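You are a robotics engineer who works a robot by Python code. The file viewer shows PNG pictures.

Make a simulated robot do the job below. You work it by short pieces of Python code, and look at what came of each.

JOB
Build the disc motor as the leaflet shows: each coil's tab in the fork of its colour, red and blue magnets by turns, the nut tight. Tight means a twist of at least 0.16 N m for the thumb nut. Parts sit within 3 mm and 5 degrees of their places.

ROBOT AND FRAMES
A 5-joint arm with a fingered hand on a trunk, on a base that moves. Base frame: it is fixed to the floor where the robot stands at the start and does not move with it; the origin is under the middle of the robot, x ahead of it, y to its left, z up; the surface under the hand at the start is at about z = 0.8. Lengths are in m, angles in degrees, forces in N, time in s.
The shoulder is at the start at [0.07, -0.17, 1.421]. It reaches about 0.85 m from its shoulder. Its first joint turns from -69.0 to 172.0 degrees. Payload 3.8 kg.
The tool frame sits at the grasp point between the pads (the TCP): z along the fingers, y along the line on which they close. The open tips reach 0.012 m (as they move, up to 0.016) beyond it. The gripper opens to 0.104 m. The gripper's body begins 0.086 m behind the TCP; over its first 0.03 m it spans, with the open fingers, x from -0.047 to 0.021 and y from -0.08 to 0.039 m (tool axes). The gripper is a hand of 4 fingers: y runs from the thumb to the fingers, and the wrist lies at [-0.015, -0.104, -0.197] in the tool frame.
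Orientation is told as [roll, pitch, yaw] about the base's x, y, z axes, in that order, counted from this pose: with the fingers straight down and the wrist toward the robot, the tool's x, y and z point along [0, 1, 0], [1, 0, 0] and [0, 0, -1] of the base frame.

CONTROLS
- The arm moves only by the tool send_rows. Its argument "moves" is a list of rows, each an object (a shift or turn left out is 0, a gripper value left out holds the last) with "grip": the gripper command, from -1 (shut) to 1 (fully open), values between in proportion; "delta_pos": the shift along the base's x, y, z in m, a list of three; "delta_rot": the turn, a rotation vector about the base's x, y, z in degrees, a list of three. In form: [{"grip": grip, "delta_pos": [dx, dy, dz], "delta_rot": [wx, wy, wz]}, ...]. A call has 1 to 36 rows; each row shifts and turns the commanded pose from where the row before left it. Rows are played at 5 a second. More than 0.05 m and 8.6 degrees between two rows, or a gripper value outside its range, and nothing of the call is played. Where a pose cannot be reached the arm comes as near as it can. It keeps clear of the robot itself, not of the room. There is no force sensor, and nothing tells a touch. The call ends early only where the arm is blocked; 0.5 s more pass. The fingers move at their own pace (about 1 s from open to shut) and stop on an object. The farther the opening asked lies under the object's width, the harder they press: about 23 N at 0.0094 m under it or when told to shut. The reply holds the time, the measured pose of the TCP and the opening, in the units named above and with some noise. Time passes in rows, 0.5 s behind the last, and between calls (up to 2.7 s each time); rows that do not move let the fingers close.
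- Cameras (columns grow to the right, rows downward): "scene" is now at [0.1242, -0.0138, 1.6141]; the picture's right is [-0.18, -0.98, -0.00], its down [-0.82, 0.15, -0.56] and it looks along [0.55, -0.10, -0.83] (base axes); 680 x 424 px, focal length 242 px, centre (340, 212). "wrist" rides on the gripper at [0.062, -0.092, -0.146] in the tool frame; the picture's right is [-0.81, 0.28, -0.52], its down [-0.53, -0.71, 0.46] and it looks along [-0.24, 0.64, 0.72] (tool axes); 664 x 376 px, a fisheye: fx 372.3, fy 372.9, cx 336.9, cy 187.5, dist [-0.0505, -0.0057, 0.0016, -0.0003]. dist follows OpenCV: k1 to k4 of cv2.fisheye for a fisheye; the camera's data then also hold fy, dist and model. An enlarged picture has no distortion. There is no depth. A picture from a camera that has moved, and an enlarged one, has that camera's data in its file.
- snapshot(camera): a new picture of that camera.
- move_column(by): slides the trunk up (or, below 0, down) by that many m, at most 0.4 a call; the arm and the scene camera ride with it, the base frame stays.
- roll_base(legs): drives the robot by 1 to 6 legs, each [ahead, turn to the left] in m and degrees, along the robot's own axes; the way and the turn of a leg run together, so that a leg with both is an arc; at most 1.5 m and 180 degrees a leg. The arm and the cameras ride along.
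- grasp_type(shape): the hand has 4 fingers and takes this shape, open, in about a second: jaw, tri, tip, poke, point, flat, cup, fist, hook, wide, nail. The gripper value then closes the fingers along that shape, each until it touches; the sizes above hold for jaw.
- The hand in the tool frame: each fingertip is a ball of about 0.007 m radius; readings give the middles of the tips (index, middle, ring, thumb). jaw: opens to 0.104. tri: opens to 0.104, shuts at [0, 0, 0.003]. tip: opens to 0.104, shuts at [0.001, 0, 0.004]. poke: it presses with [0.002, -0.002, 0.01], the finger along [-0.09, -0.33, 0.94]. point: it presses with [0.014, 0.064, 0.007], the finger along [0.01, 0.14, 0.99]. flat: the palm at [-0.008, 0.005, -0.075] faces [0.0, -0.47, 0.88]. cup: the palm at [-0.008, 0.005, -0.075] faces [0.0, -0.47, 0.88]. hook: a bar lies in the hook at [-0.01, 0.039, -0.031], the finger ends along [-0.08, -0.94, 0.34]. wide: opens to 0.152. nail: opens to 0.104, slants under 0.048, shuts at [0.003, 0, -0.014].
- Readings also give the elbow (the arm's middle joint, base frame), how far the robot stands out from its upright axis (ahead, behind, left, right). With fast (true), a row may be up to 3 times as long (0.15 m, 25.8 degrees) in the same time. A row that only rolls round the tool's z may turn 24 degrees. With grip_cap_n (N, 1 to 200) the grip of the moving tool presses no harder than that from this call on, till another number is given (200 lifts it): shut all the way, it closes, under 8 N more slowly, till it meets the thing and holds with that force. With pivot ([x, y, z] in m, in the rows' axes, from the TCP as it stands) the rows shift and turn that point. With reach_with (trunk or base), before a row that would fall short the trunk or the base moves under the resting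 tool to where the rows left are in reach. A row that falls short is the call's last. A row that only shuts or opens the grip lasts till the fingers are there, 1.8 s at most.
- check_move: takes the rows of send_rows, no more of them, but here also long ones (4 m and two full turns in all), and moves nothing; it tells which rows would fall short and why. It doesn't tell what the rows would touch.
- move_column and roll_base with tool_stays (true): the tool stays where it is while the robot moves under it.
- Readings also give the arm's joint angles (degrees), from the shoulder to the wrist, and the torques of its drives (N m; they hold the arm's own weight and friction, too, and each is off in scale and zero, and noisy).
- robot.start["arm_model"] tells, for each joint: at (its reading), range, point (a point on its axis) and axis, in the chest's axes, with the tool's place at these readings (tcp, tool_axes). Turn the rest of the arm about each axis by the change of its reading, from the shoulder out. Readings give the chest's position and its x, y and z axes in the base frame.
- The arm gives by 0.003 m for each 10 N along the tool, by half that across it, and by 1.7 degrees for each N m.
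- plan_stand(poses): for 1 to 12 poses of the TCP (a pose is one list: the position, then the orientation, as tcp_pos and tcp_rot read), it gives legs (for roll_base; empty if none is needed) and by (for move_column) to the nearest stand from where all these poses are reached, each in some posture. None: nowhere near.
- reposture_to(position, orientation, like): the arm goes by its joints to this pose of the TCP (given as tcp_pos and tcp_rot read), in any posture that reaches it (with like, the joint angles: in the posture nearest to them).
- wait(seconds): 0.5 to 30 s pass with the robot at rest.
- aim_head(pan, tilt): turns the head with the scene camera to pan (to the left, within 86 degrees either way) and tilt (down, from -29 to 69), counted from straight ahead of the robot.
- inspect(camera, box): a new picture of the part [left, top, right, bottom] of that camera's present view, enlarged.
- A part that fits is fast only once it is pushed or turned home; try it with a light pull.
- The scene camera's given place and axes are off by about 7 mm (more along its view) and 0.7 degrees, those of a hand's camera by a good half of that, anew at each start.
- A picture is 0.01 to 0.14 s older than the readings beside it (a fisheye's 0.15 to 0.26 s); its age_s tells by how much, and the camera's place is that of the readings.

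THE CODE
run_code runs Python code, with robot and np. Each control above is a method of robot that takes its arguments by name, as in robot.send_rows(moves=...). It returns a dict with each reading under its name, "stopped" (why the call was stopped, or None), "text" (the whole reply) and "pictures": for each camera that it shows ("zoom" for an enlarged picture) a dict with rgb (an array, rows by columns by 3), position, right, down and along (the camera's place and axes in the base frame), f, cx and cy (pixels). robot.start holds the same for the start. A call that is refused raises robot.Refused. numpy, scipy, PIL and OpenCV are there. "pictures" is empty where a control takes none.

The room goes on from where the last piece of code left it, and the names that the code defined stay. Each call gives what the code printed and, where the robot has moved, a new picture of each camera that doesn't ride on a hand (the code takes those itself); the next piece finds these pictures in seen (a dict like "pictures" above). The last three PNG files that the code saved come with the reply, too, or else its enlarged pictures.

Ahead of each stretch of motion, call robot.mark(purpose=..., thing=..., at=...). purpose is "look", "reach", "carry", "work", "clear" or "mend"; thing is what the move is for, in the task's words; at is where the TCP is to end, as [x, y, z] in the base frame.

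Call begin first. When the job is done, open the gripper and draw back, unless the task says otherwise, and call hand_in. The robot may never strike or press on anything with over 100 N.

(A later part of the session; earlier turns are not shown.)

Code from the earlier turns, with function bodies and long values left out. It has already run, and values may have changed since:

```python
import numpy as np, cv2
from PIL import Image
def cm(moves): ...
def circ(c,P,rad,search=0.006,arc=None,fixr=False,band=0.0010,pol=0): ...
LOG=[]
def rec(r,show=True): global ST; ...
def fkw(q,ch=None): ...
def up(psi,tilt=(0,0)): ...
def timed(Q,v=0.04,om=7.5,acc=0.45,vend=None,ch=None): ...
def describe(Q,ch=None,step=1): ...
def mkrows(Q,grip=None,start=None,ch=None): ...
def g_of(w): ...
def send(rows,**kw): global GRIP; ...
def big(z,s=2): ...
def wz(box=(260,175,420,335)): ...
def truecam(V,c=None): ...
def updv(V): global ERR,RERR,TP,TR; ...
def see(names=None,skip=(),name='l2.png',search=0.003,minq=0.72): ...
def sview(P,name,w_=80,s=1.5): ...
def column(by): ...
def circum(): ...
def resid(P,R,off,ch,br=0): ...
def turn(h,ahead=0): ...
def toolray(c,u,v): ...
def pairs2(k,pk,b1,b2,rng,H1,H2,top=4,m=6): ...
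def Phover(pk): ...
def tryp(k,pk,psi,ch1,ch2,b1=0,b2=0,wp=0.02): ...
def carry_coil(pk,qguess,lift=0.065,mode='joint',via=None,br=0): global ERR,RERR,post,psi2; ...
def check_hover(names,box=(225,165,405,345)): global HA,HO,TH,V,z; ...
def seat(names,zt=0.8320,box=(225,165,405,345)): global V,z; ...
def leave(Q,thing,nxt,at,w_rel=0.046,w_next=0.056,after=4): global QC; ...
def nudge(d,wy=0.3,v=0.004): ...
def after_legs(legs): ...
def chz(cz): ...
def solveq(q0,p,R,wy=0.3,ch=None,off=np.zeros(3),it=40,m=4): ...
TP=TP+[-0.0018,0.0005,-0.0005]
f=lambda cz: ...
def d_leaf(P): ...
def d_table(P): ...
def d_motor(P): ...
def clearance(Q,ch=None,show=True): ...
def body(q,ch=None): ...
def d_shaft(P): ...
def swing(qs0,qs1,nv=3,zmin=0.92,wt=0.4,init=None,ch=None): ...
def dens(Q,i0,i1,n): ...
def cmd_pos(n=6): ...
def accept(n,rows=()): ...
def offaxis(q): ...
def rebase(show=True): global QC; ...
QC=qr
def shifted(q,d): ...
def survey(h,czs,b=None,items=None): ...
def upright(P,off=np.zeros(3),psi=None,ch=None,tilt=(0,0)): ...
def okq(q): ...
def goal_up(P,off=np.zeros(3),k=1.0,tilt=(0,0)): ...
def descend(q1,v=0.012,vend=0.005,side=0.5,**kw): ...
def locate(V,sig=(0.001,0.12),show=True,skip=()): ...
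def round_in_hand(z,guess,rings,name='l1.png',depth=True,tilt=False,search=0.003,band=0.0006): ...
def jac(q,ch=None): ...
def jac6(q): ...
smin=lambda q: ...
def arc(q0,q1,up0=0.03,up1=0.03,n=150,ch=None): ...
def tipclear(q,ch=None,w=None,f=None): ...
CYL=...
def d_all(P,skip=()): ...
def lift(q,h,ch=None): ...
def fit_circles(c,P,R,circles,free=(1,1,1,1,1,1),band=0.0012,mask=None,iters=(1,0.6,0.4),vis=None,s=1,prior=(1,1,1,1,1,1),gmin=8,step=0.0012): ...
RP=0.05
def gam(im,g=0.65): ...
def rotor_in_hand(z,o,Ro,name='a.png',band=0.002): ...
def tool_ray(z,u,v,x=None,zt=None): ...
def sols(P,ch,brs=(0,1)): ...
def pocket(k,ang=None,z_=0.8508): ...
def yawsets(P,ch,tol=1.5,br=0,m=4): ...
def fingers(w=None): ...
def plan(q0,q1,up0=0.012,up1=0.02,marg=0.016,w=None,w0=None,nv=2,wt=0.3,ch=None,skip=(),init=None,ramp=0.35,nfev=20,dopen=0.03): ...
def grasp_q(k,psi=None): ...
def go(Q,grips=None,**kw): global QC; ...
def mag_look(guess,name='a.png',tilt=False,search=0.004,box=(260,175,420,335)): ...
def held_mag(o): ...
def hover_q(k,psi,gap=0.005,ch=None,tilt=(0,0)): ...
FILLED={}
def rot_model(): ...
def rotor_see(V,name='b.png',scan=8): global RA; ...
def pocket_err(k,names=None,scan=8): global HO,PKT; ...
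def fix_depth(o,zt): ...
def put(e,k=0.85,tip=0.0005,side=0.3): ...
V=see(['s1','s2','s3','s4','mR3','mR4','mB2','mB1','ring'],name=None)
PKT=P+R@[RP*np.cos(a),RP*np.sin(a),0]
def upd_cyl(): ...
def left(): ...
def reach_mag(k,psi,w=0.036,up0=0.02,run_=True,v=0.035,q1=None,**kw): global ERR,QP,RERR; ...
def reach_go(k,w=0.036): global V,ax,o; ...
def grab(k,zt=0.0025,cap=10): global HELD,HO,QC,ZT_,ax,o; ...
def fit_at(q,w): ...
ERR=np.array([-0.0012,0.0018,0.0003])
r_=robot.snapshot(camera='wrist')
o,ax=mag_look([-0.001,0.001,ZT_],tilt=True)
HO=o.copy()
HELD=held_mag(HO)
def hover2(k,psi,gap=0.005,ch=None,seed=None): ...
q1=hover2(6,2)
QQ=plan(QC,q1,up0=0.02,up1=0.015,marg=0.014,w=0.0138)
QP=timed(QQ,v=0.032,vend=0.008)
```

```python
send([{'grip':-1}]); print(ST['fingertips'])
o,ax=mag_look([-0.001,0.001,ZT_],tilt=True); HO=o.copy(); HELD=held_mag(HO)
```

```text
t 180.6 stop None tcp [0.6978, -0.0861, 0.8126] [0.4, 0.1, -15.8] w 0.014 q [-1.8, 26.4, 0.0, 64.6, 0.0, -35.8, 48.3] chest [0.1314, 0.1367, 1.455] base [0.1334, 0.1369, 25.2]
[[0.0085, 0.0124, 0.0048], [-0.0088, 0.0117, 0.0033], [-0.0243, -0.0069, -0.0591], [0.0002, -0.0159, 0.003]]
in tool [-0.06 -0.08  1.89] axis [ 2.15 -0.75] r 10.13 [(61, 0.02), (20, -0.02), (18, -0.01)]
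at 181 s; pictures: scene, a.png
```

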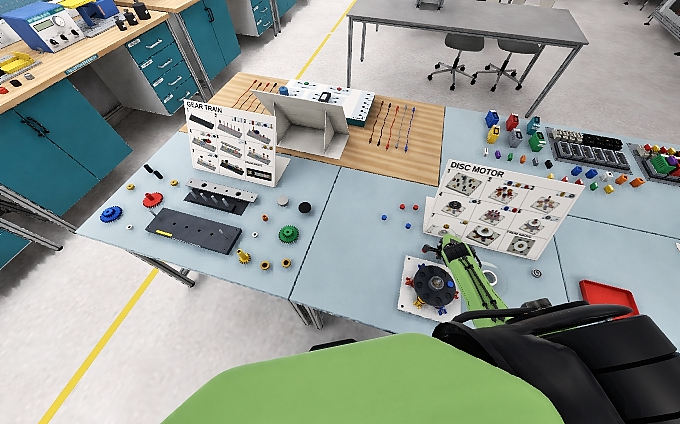

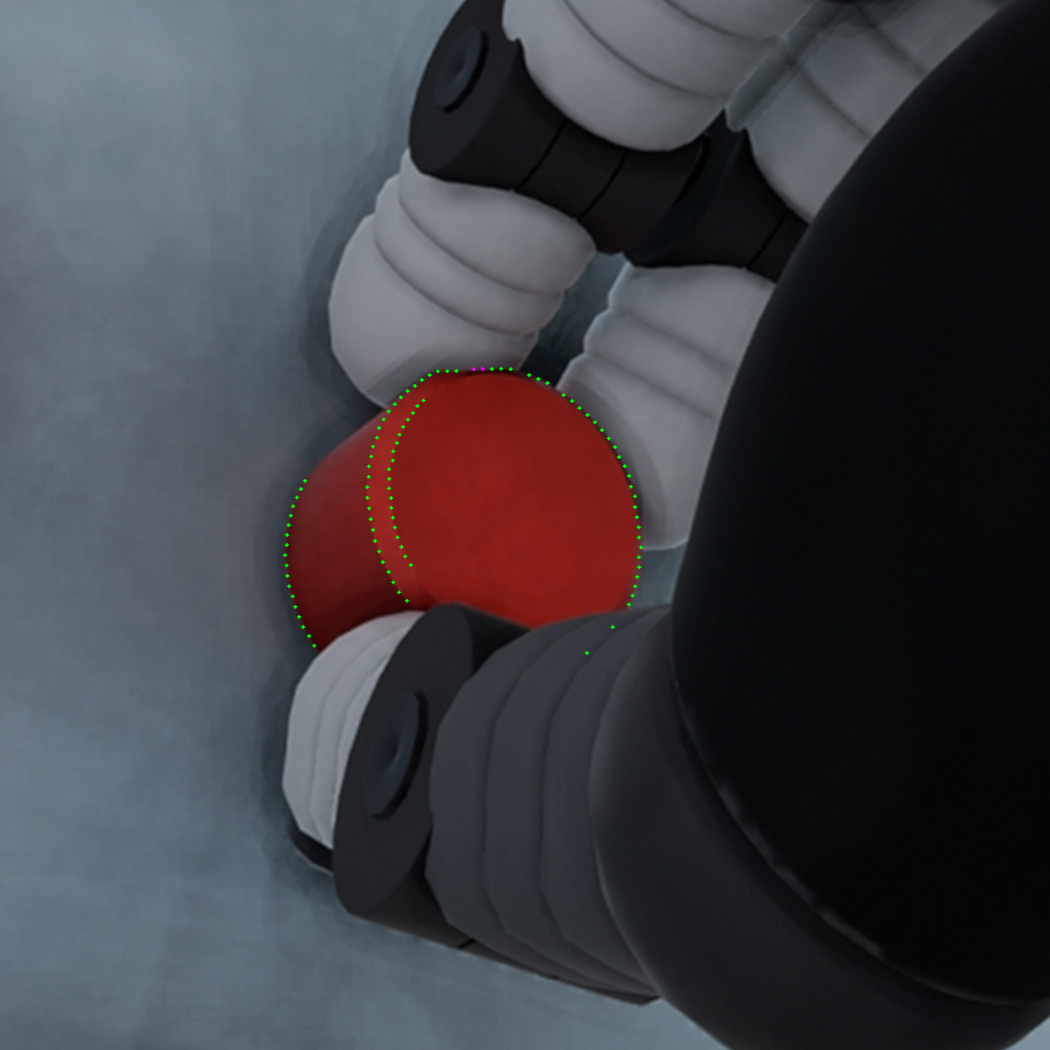

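```python
q1=hover2(6,2); QQ=plan(QC,q1,up0=0.02,up1=0.015,marg=0.014,w=0.0138); QP=timed(QQ,v=0.032,vend=0.008)
robot.mark(purpose='carry',thing='red magnet',at=[0.531,-0.106,0.864]); go(QP)
e,foot=pocket_err(6)
```

```text
hover [-39.  39. 101. -33.  56.] [-0.   0.   0.  -0.6 -0.6 -0. ]
costs [np.float64(0.092), np.float64(0.092), np.float64(0.092)]
clear mm [-1 12 18 28 39 37 30 26 21 15 14 14 11  6] min inner 13.4 max tilt 4.6 body [0.06  0.068 0.037]
t 183.7 stop None tcp [0.5303, -0.1081, 0.8728] [0.2, 0.9, 2.4] w 0.0125 q [-39.5, 39.4, 0.0, 101.8, 0.0, -32.7, 56.2] chest [0.1313, 0.1368, 1.455] base [0.1334, 0.1369, 25.2]
q-qc [-0.26  0.23  0.46 -0.18 -0.23]
rebase by [0.07 0.12 0.07] cmd-joints [ 0.71 -0.26 -1.57]
view shift [ 1.84  1.18 -0.33] [ 0.21  0.06 -0.48] {'s1': (0.03, 0.05), 's3': (0.16, 0.08), 'mR3': (0.1, 0.02)}
true tcp [ 0.5316 -0.1055  0.872 ] yaw 2.01 tilt [0.79 0.44] err [-0.99  2.2   1.55] [ 0.36  0.07 -0.45] true-joints [-0.28  1.94 -0.03] true-read [ 1.3   2.59 -0.75]
rotor off [-0.52  0.03  0.45] lean [-0.33  0.04] angle -29.65 [131, 67, 40, 9, 24, 34, 32, 30, 29, 4, 6]
in tool [0.06 0.58 1.59] axis [1.73 0.21] r 10.00 [(56, 0.01), (19, 0.01), (16, -0.01)]
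foot - pocket [1.19 0.41 6.22] lean [1.  1.3] fingertips over the disc 8.4
at 184 s; pictures: scene, b.png, a.png
```

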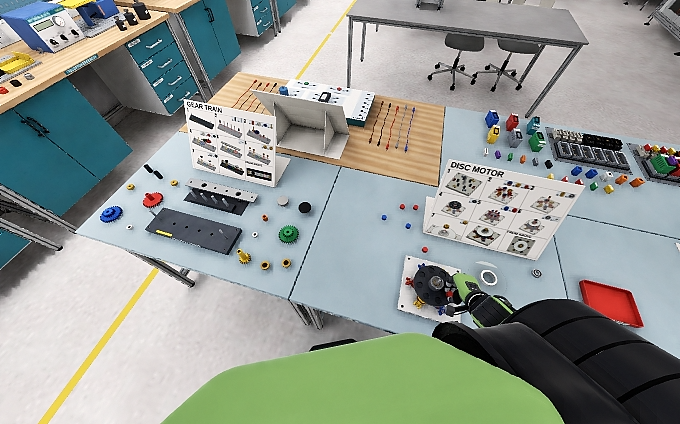

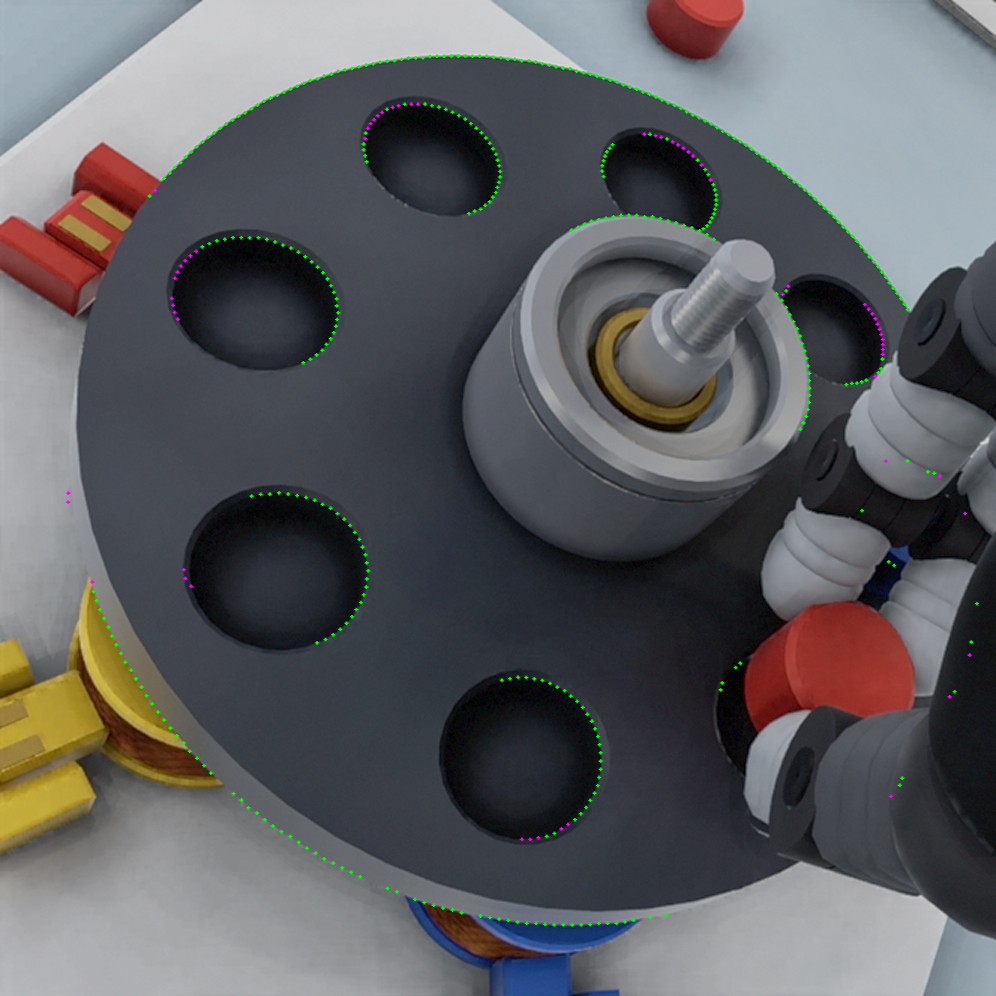

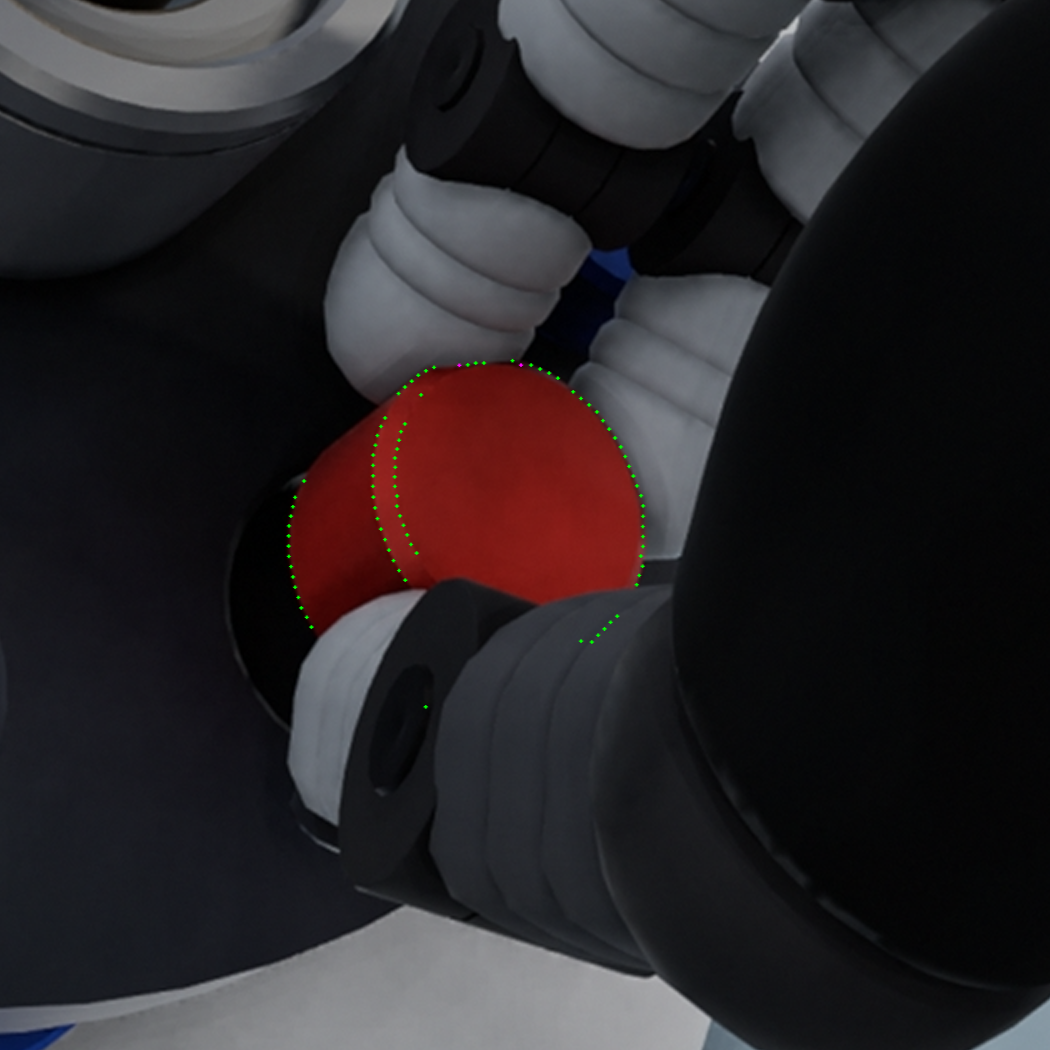

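```python
put(e,k=0.9,tip=0.0); e,foot=pocket_err(6,scan=4)
```

```text
shift [-1.07 -0.36 -8.41] [-0.  0.  0. -0. -0.  0.]
t 185.2 stop None tcp [0.5295, -0.1073, 0.8631] [0.2, 0.8, 2.6] w 0.0124 q [-38.5, 37.8, 0.0, 99.6, 0.0, -31.3, 54.5] chest [0.1311, 0.1367, 1.455] base [0.1334, 0.1369, 25.2]
q-qc [-0.12 -0.    0.1  -0.04  0.05]
rebase by [ 0.11  0.03 -0.  ] cmd-joints [ 1.02 -0.07 -0.03]
[-0.11, 5.12, -0.63, 3.02, 0.11, 0.49, -0.12]
view shift [-0.56  0.03 -0.59] [ 0.    0.07 -0.02] {'s1': (0.06, 0.05), 's3': (0.03, 0.08), 'mR3': (0.04, 0.04)}
true tcp [ 0.5301 -0.1062  0.8626] yaw 2.45 tilt [0.7  0.27] err [-1.37  2.02  0.48] [ 0.2  -0.02  0.03] true-joints [-0.35  1.95  0.45] true-read [ 0.59  1.15 -0.5 ]
rotor off [-0.57 -0.34  0.82] lean [-1.62 -2.83] angle -29.96 [132, 73, 41, 6, 17, 35, 34, 29, 29, 11, 12]
in tool [0.35 0.14 1.33] axis [0.83 0.72] r 9.95 [(55, 0.01), (21, 0.02), (17, -0.04)]
foot - pocket [-0.61  0.36 -0.6 ] lean [1.4 0.6] fingertips over the disc 1.3
at 185 s; pictures: scene, b.png, a.png
```

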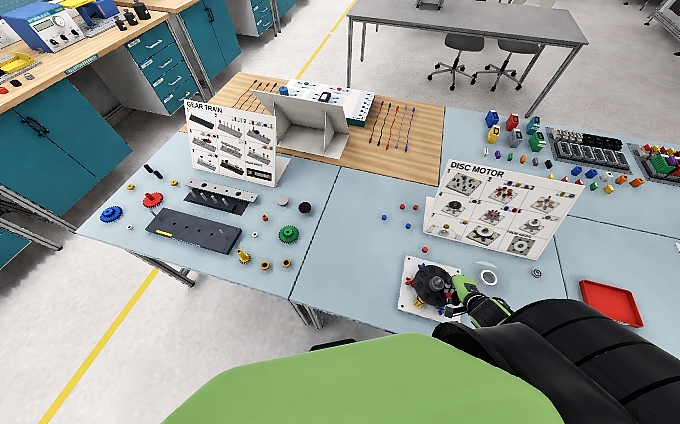

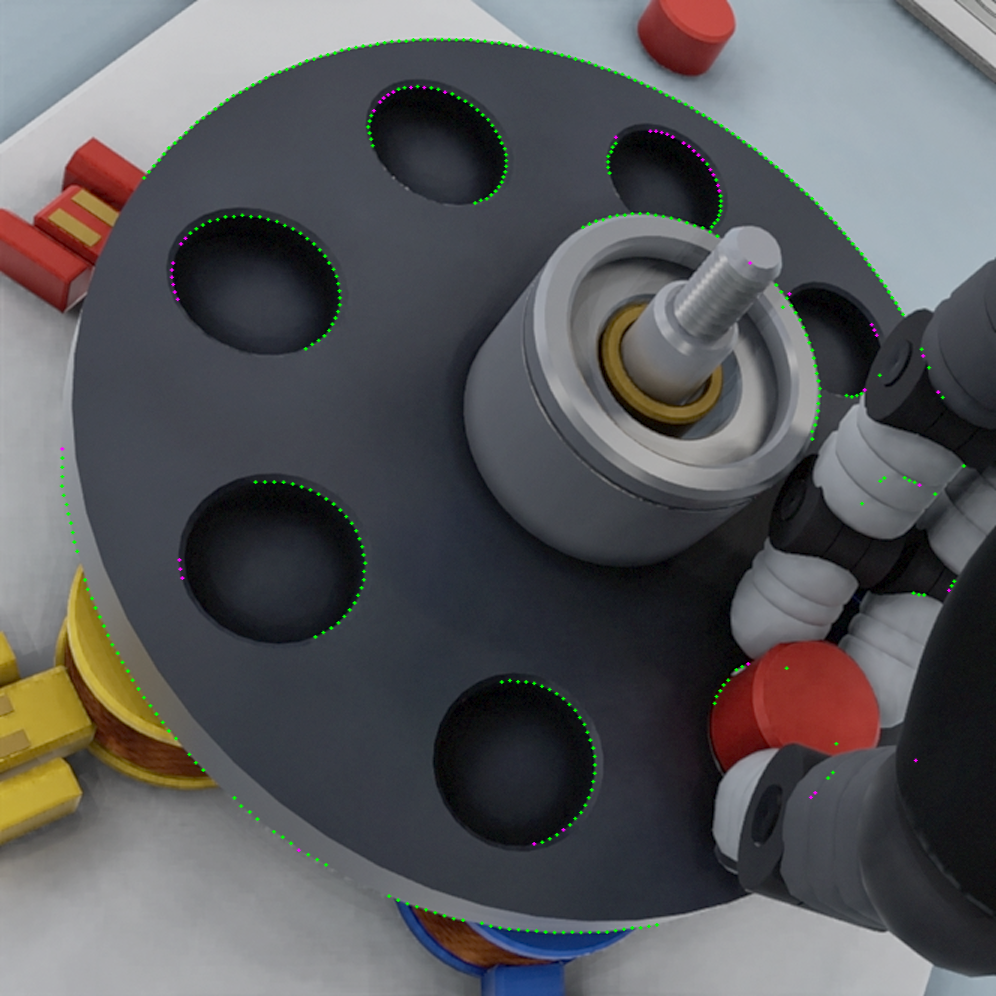

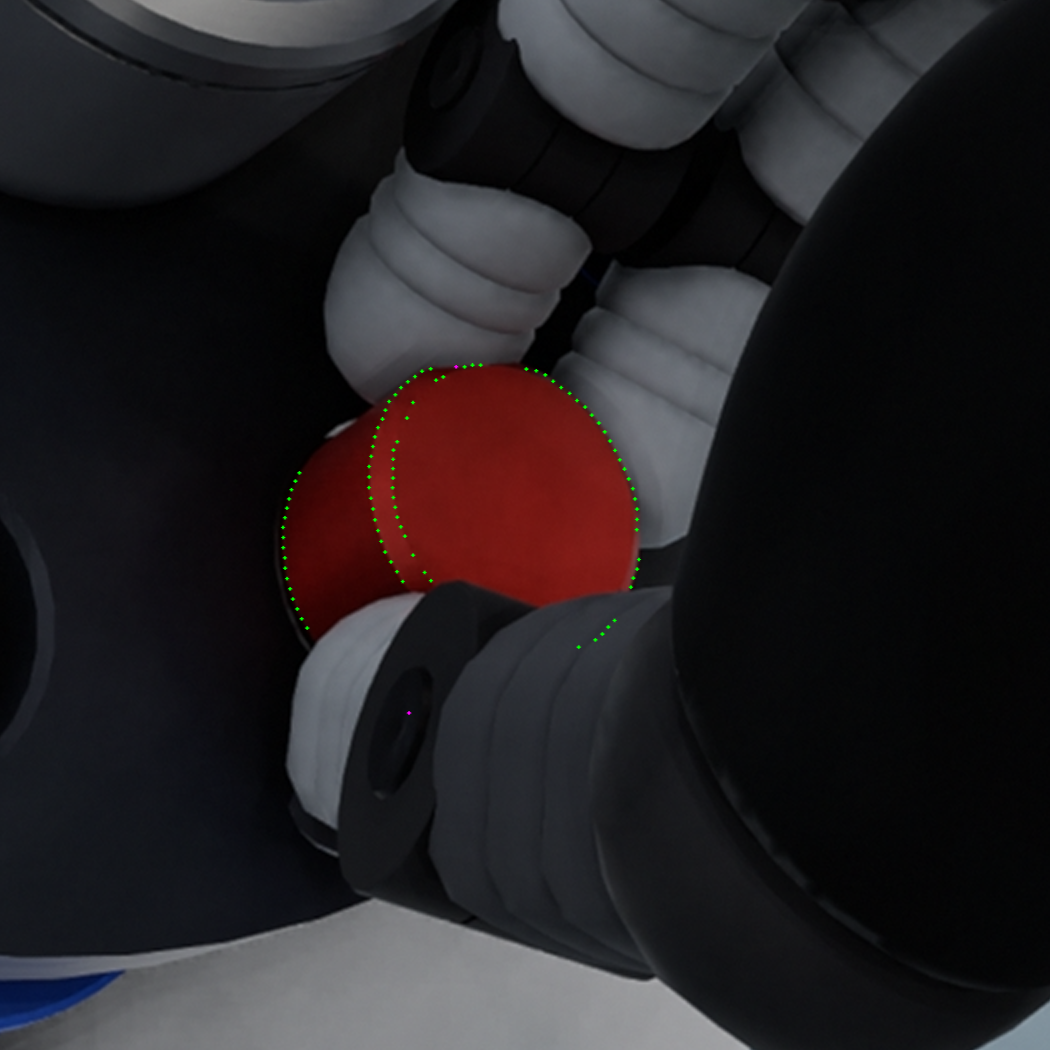

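```python
robot.mark(purpose='work',thing='red magnet',at=[0.5307,-0.1066,0.863])
nudge([0.0007,-0.0004,0.0005]); rebase(); print(ST['joint torques']); e,foot=pocket_err(6,scan=4)
```

```text
nudge [ 0.7 -0.4  0.5] [0.02 0.02 0.09]
t 186.5 stop None tcp [0.5311, -0.1079, 0.8632] [0.1, 0.6, 2.4] w 0.0123 q [-38.4, 37.9, 0.0, 99.4, 0.0, -31.1, 54.5] chest [0.1311, 0.1368, 1.455] base [0.1334, 0.1369, 25.2]
q-qc [-0.06 -0.01 -0.13  0.28 -0.13]
rebase by [-0.06 -0.07 -0.  ] cmd-joints [0.39 0.21 0.49]
[-0.22, 5.48, -0.72, 3.06, 0.09, 0.44, -0.09]
view shift [0.3  0.33 0.22] [ 0.03 -0.01 -0.02] {'s1': (0.03, 0.04), 's3': (0.01, 0.08), 'mR3': (0.02, 0.02)}
true tcp [ 0.5312 -0.1071  0.8628] yaw 2.42 tilt [0.66 0.22] err [-0.9   1.37  0.2 ] [ 0.16  0.01 -0.09] true-joints [-0.51  1.57  0.69] true-read [ 0.12  0.77 -0.37]
rotor off [-0.57 -0.33  0.87] lean [-1.21 -2.7 ] angle -29.52 [132, 75, 40, 6, 18, 33, 32, 29, 31, 7, 5]
in tool [ 0.47 -0.06  1.07] axis [0.41 0.49] r 9.93 [(54, 0.02), (22, -0.01), (19, -0.01)]
foot - pocket [ 0.06 -0.24 -0.43] lean [1.1 0.2] fingertips over the disc 1.2
at 187 s; pictures: scene, b.png, a.png
```

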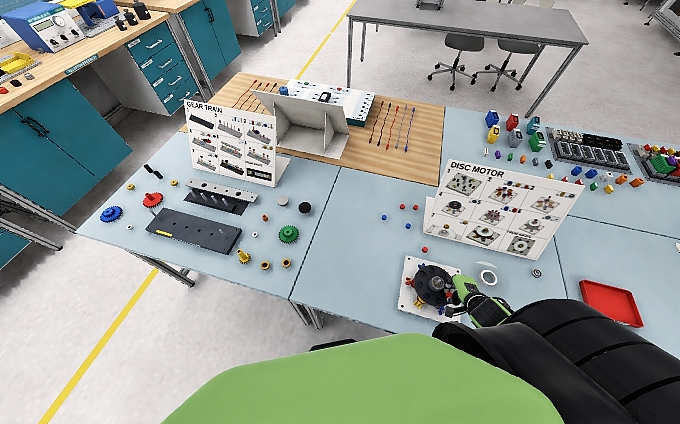

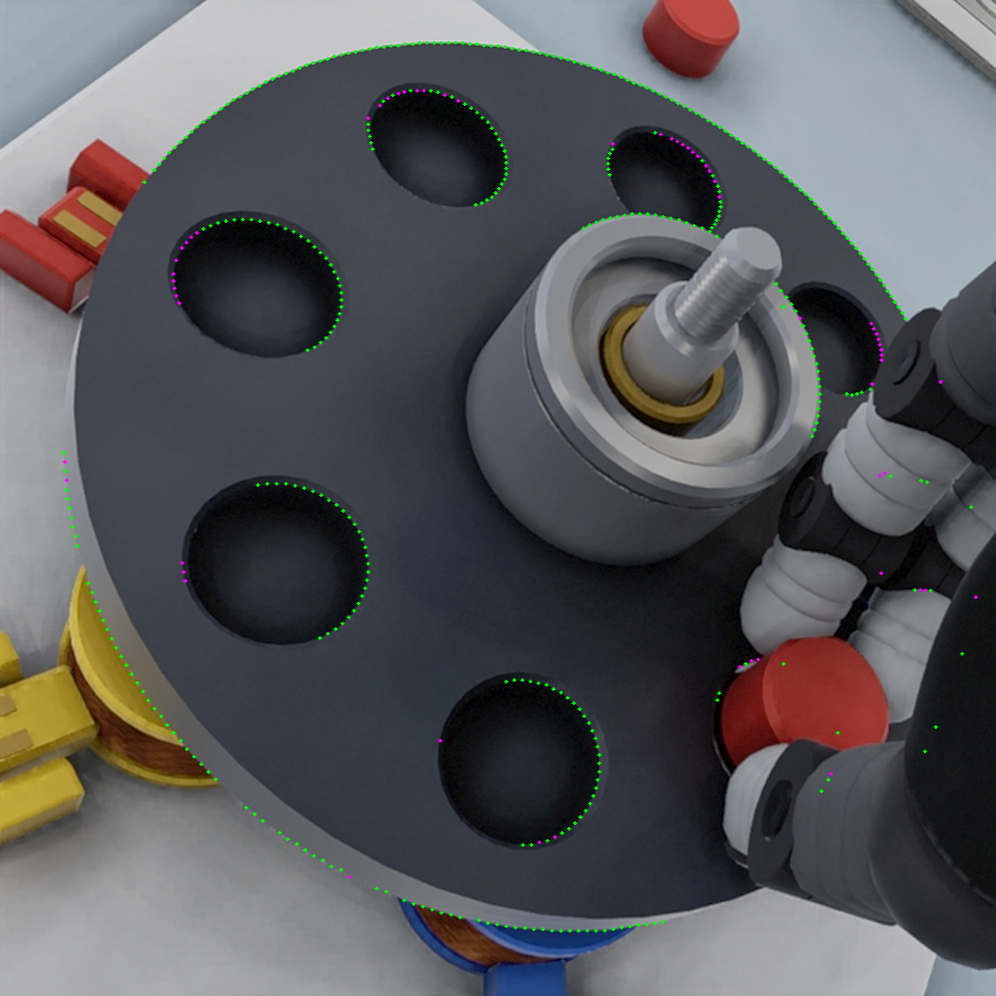

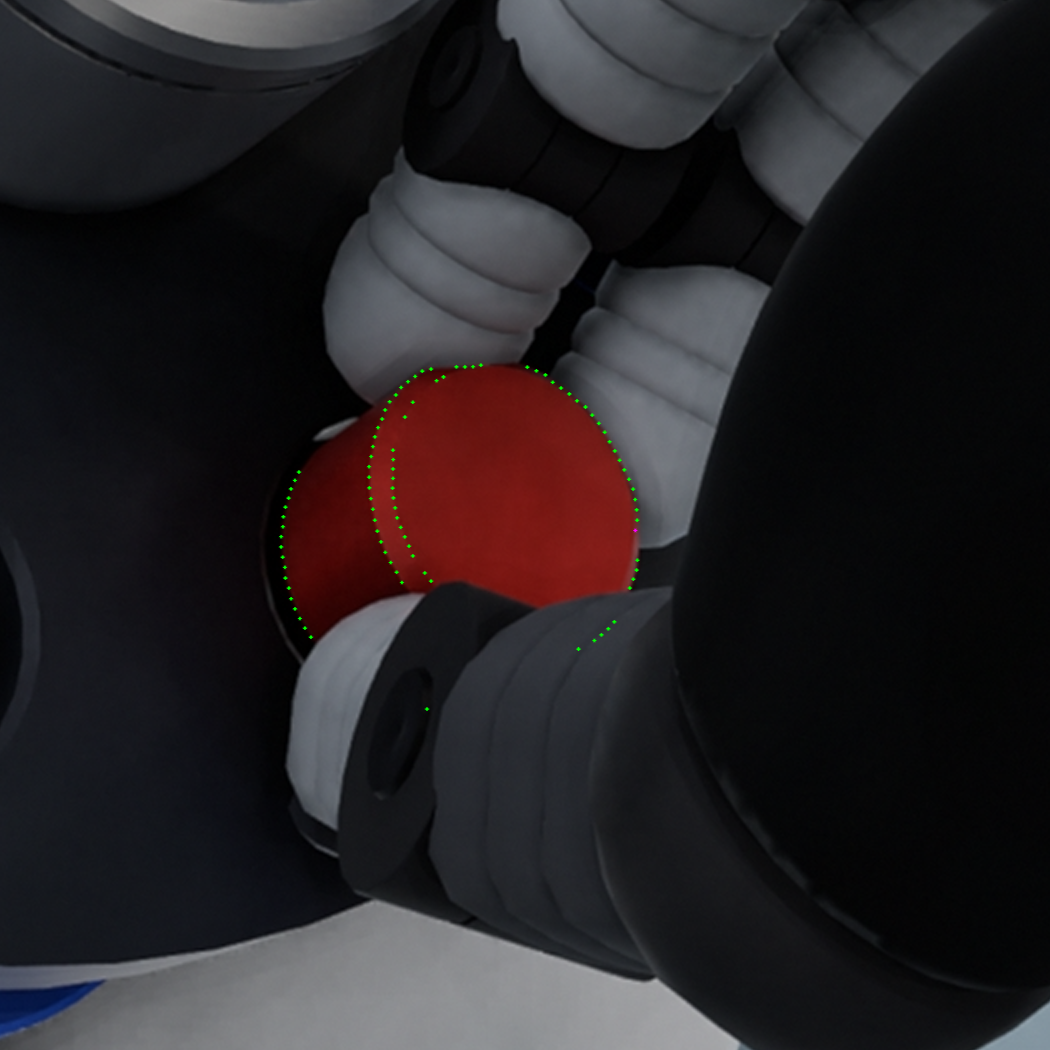

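```python
z=sview([0.55,-0.10,0.865],'b.png',44,1.5); Image.fromarray(gam(big(z,1.7))).save('b.png')
z=wz((320,170,400,250)); Image.fromarray(gam(big(z,1.5),0.5)).save('a.png')
print(ST['fingertips'])
for r_ in LOG[-8:]: print(r_['clock'],r_['joint torques'],r_['tcp_pos'])
Pk7=pocket(7); print('blue in tool',(TR.T@(Pk7+[0,0,0.006]-TP)*1e3).round(1))
```

```text
[[0.009, 0.011, 0.0038], [-0.008, 0.0116, 0.0042], [-0.025, -0.0048, -0.0665], [0.0, -0.0147, 0.0033]]
175.3 [1.15, 6.27, -0.73, 3.88, 0.11, 0.37, -0.06] [0.5716, -0.1092, 0.8653]
176.5 [0.81, 6.2, -0.68, 3.64, 0.09, 0.37, -0.05] [0.5715, -0.1092, 0.8654]
179.0 [7.7, 7.13, -0.65, 3.81, 0.11, 0.63, -0.05] [0.6986, -0.0856, 0.8143]
179.9 [7.48, 7.04, -0.7, 4.16, 0.13, 0.47, -0.05] [0.698, -0.0857, 0.8129]
180.6 [8.0, 6.56, -0.7, 4.11, 0.11, 0.56, -0.06] [0.6978, -0.0861, 0.8126]
183.7 [-0.42, 6.28, -0.68, 3.57, 0.09, 0.53, -0.09] [0.5303, -0.1081, 0.8728]
185.2 [-0.11, 5.12, -0.63, 3.02, 0.11, 0.49, -0.12] [0.5295, -0.1073, 0.8631]
186.5 [-0.22, 5.48, -0.72, 3.06, 0.09, 0.44, -0.09] [0.5311, -0.1079, 0.8632]
blue in tool [-5.4 38.   5.6]
at 187 s; pictures: b.png, a.png
```

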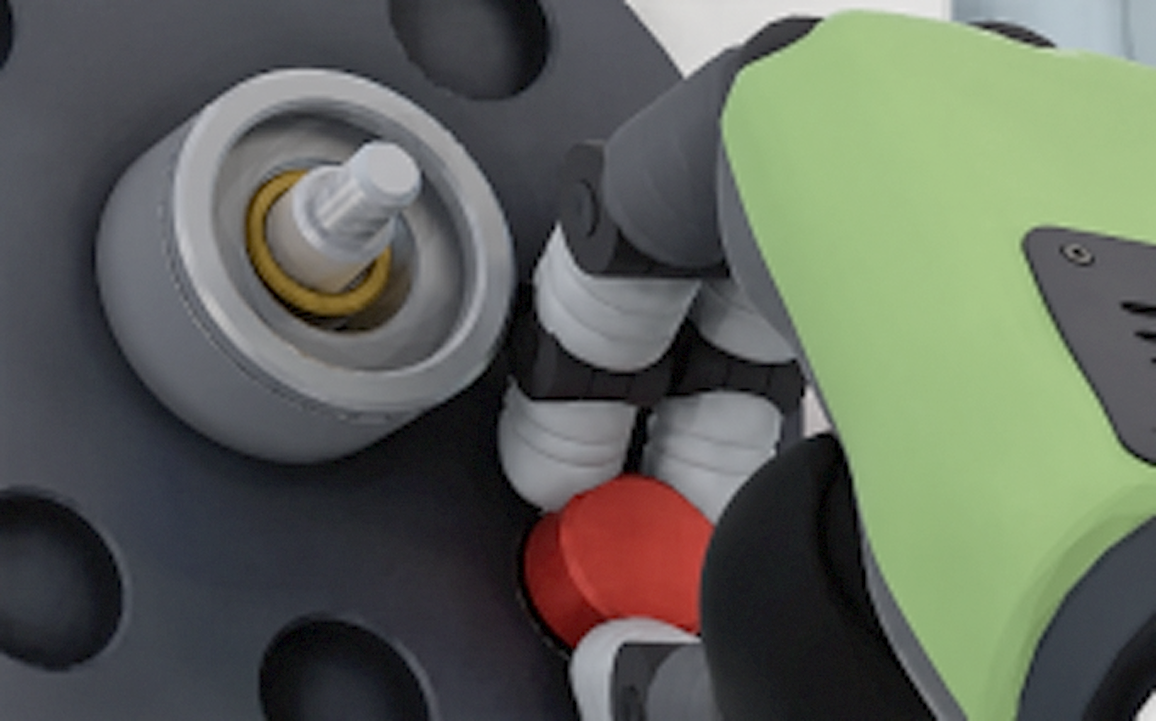

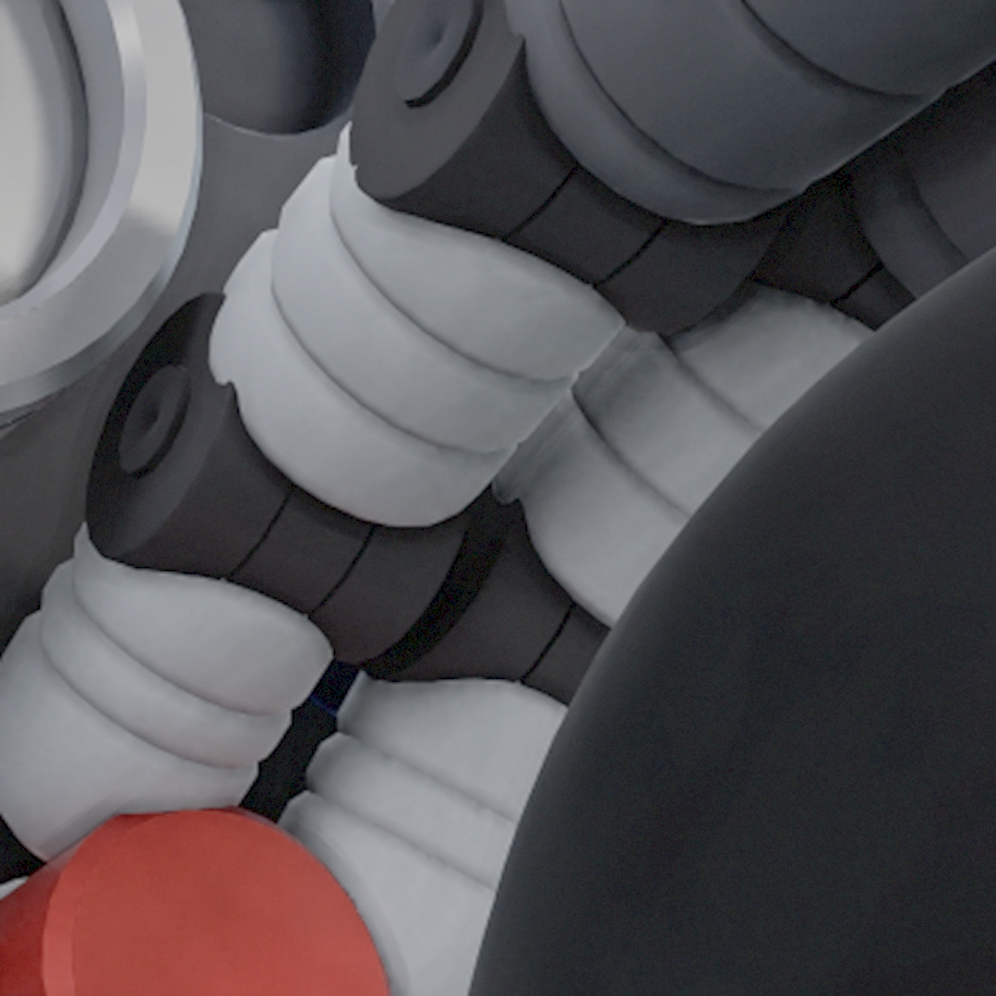

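```python
def release(k,col,w=0.023):
    global HELD,V,PKT
    robot.mark(purpose='clear',thing=col+' magnet',at=(fkw(QC)[0]+[0,0,0.02]).tolist()); send([{'grip':g_of(w)}]); HELD=[]; FILLED[k]=col
    V=see(['s1','s2','s3','s4','ring']+left(),name=None); P,R=rotor_see(V,scan=4); upd_cyl()
    z=wz(); c=truecam(V,z); a=np.radians(45*k); PKT=P+R@[RP*np.cos(a),RP*np.sin(a),0]
    for h in (0.007,0.009):
        P1,r1,inl,_,_=circ(c,PKT+[0,0,h],0.00992,0.003); print(h,((P1-PKT)*1e3).round(2),round(r1*1e3,2),round(inl,2))
    Image.fromarray(gam(big(z))[150:1200,100:1150]).save('a.png')
release(6,'red')
```

```text
t 187.8 stop None tcp [0.531, -0.1078, 0.8633] [0.2, 0.7, 2.5] w 0.0204 q [-38.4, 37.8, 0.0, 99.4, 0.0, -31.1, 54.5] chest [0.1309, 0.1368, 1.455] base [0.1334, 0.1369, 25.2]
view shift [ 0.19  0.1  -0.28] [ 0.01  0.02 -0.02] {'s1': (0.05, 0.04), 's3': (0.01, 0.08), 'mR3': (0.05, 0.03)}
true tcp [ 0.531  -0.1072  0.8625] yaw 2.43 tilt [0.68 0.22] err [-1.01  1.27 -0.17] [ 0.16  0.03 -0.08] true-joints [-0.14  1.03  0.62] true-read [-0.01  0.55 -0.79]
rotor off [-0.58 -0.57  1.1 ] lean [-1.  -3.6] angle -29.09 [130, 75, 38, 7, 19, 39, 36, 30, 29, 24, 2]
0.007 [-0.22 -0.48  7.  ] 9.77 0.82
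0.009 [-1.42  0.25  9.  ] 9.65 0.81
at 188 s; pictures: scene, b.png, a.png
```

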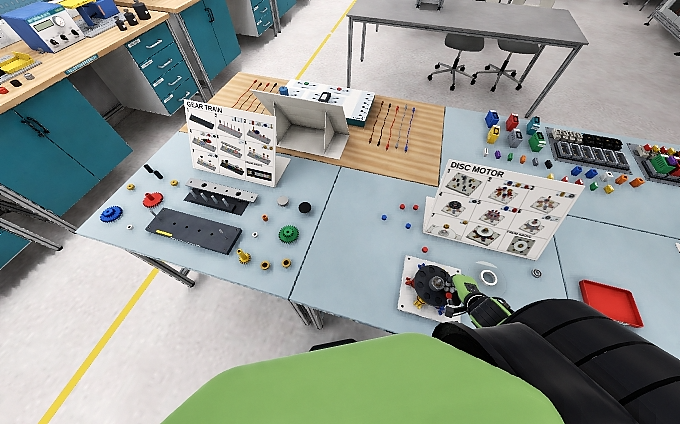

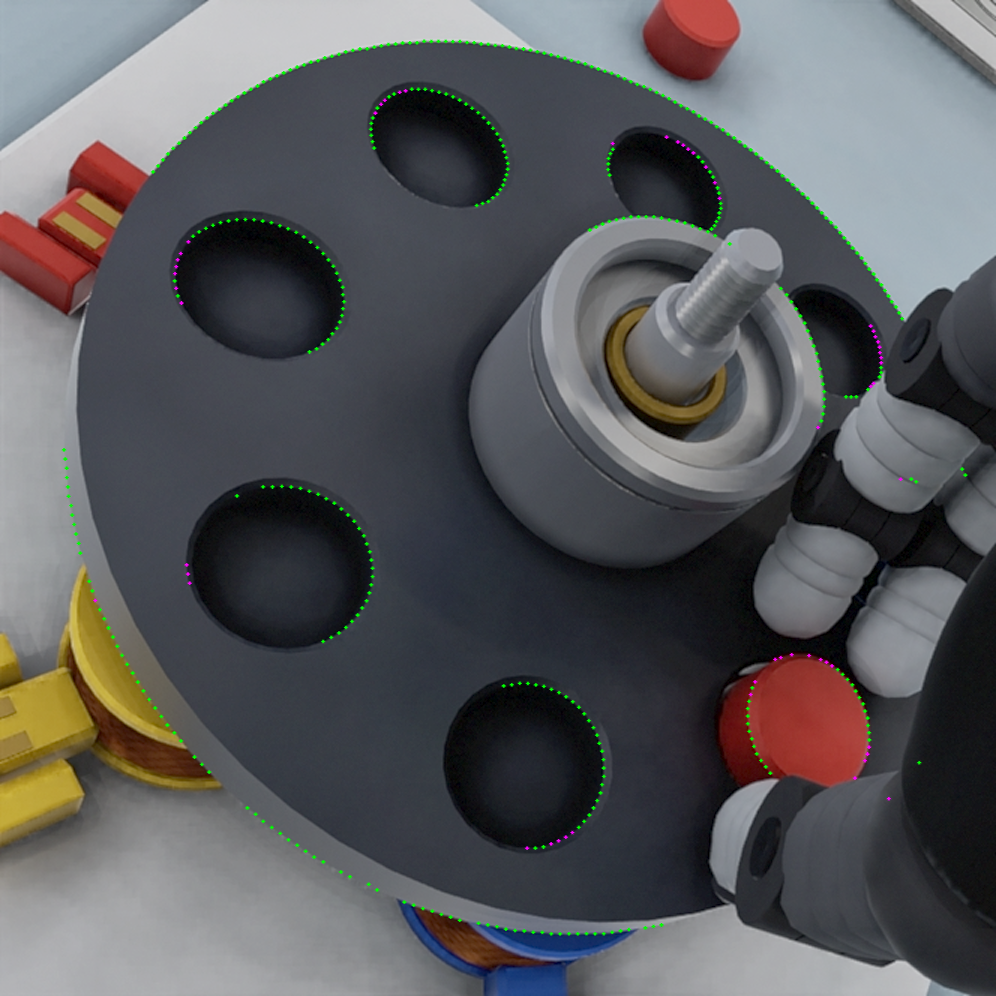

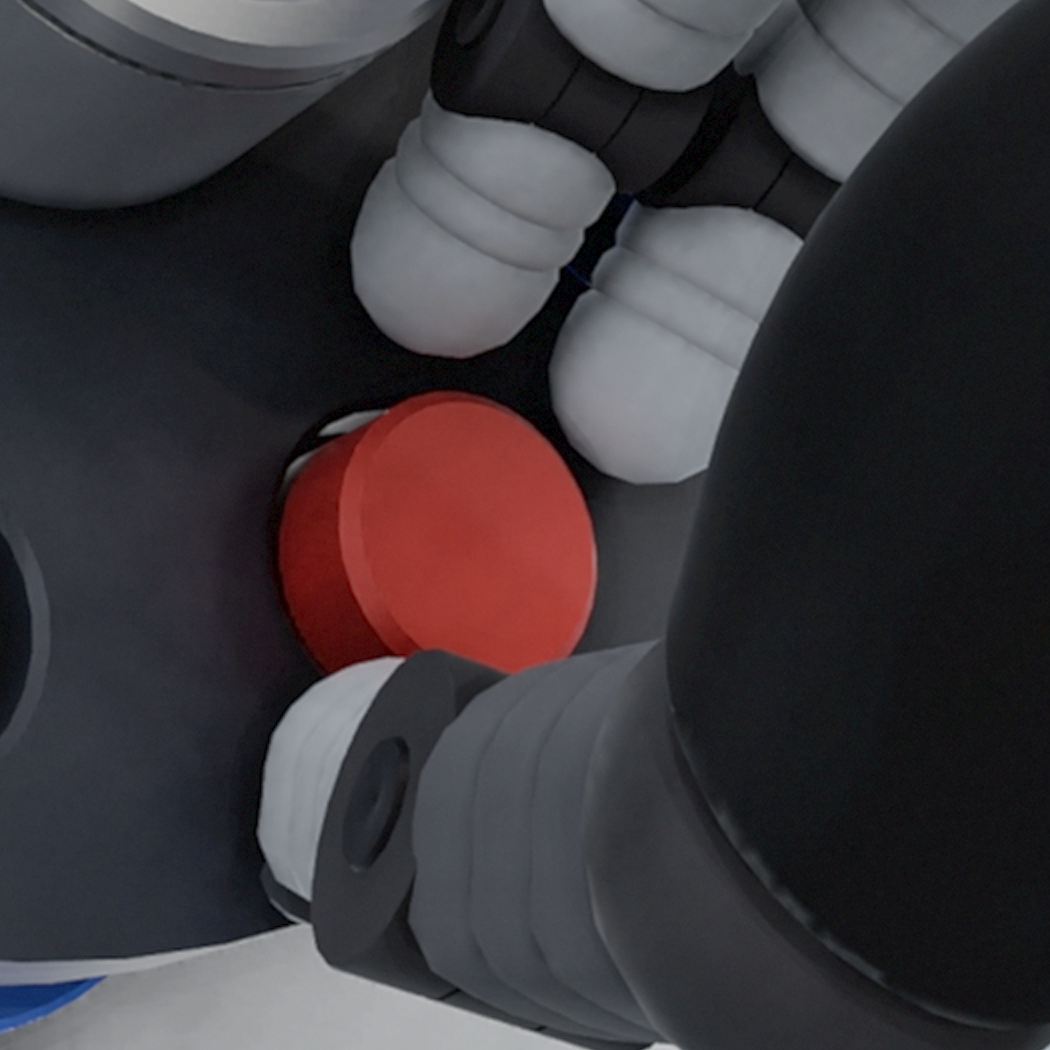

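```python
CYL['disc'][3]=0.853; CYL['hub'][2]=0.0225
reach_mag('mR3',-8,run_=False,up0=0.025)
```

```text
costs [np.float64(0.083), np.float64(0.095), np.float64(0.095)]
clear mm [-2  6 11 15 14 18 17 16 22 27 29 21  9  2] min inner 8.0 max tilt 3.6 body [0.06  0.072 0.029]
0 [ 0.532 -0.109  0.863] yaw 2.5 [0.6 0.1] [-38.  38.  99. -31.  55.]
2 [ 0.553 -0.109  0.882] yaw 0.3 [-0.  -0.8] [-37.  41. 102. -36.  58.]
4 [ 0.618 -0.102  0.883] yaw -6.6 [-2.5 -1.6] [-25.  37.  96. -42.  56.]
6 [ 0.675 -0.07   0.874] yaw -9.5 [-3.6  0.2] [-13.  31.  87. -43.  50.]
8 [ 0.699 -0.043  0.845] yaw -9.4 [-1.6  0.4] [ -4.  25.  76. -41.  44.]
10 [ 0.702 -0.035  0.822] yaw -8.5 [-0.2  0. ] [ -1.  23.  69. -38.  40.]
12 [ 0.702 -0.035  0.813] yaw -8.1 [0. 0.] [  0.  22.  66. -36.  39.]
at 188 s; pictures: none, as the robot has not moved
```

```python
reach_go('mR3')
z=sview([0.556,-0.063,0.86],'b.png',70,1.3)
```

```text
t 191.0 stop None tcp [0.7023, -0.0366, 0.8135] [0.4, -0.1, -8.4] w 0.0351 q [0.4, 22.4, 0.0, 65.4, 0.0, -35.5, 39.6] chest [0.1311, 0.1367, 1.455] base [0.1334, 0.1369, 25.2]
q-qc [ 0.21 -0.02 -0.62  0.5   0.26]
rebase by [ 0.16  0.32 -0.1 ] cmd-joints [-0.68  0.76  1.2 ]
view shift [ 1.17 -0.41 -1.49] [-0.03  0.05  0.07] {'s1': (0.05, 0.1), 'mR3': (0.05, -0.0), 'mB2': (0.08, 0.06)}
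true tcp [ 0.7026 -0.0335  0.8124] yaw -8.35 tilt [-0.07  0.37] err [ 0.77  0.85 -0.91] [ 0.11 -0.04  0.01] true-joints [0.08 1.61 0.3 ] true-read [ 0.3   3.08 -1.07]
in tool [-0.13 -1.65  1.48] axis [ 0. -0.] r 9.93 [(90, 0.02), (49, 0.02), (33, -0.05)]
map says [-0.14 -1.65  1.4 ]
at 191 s; pictures: scene, a.png, b.png
```

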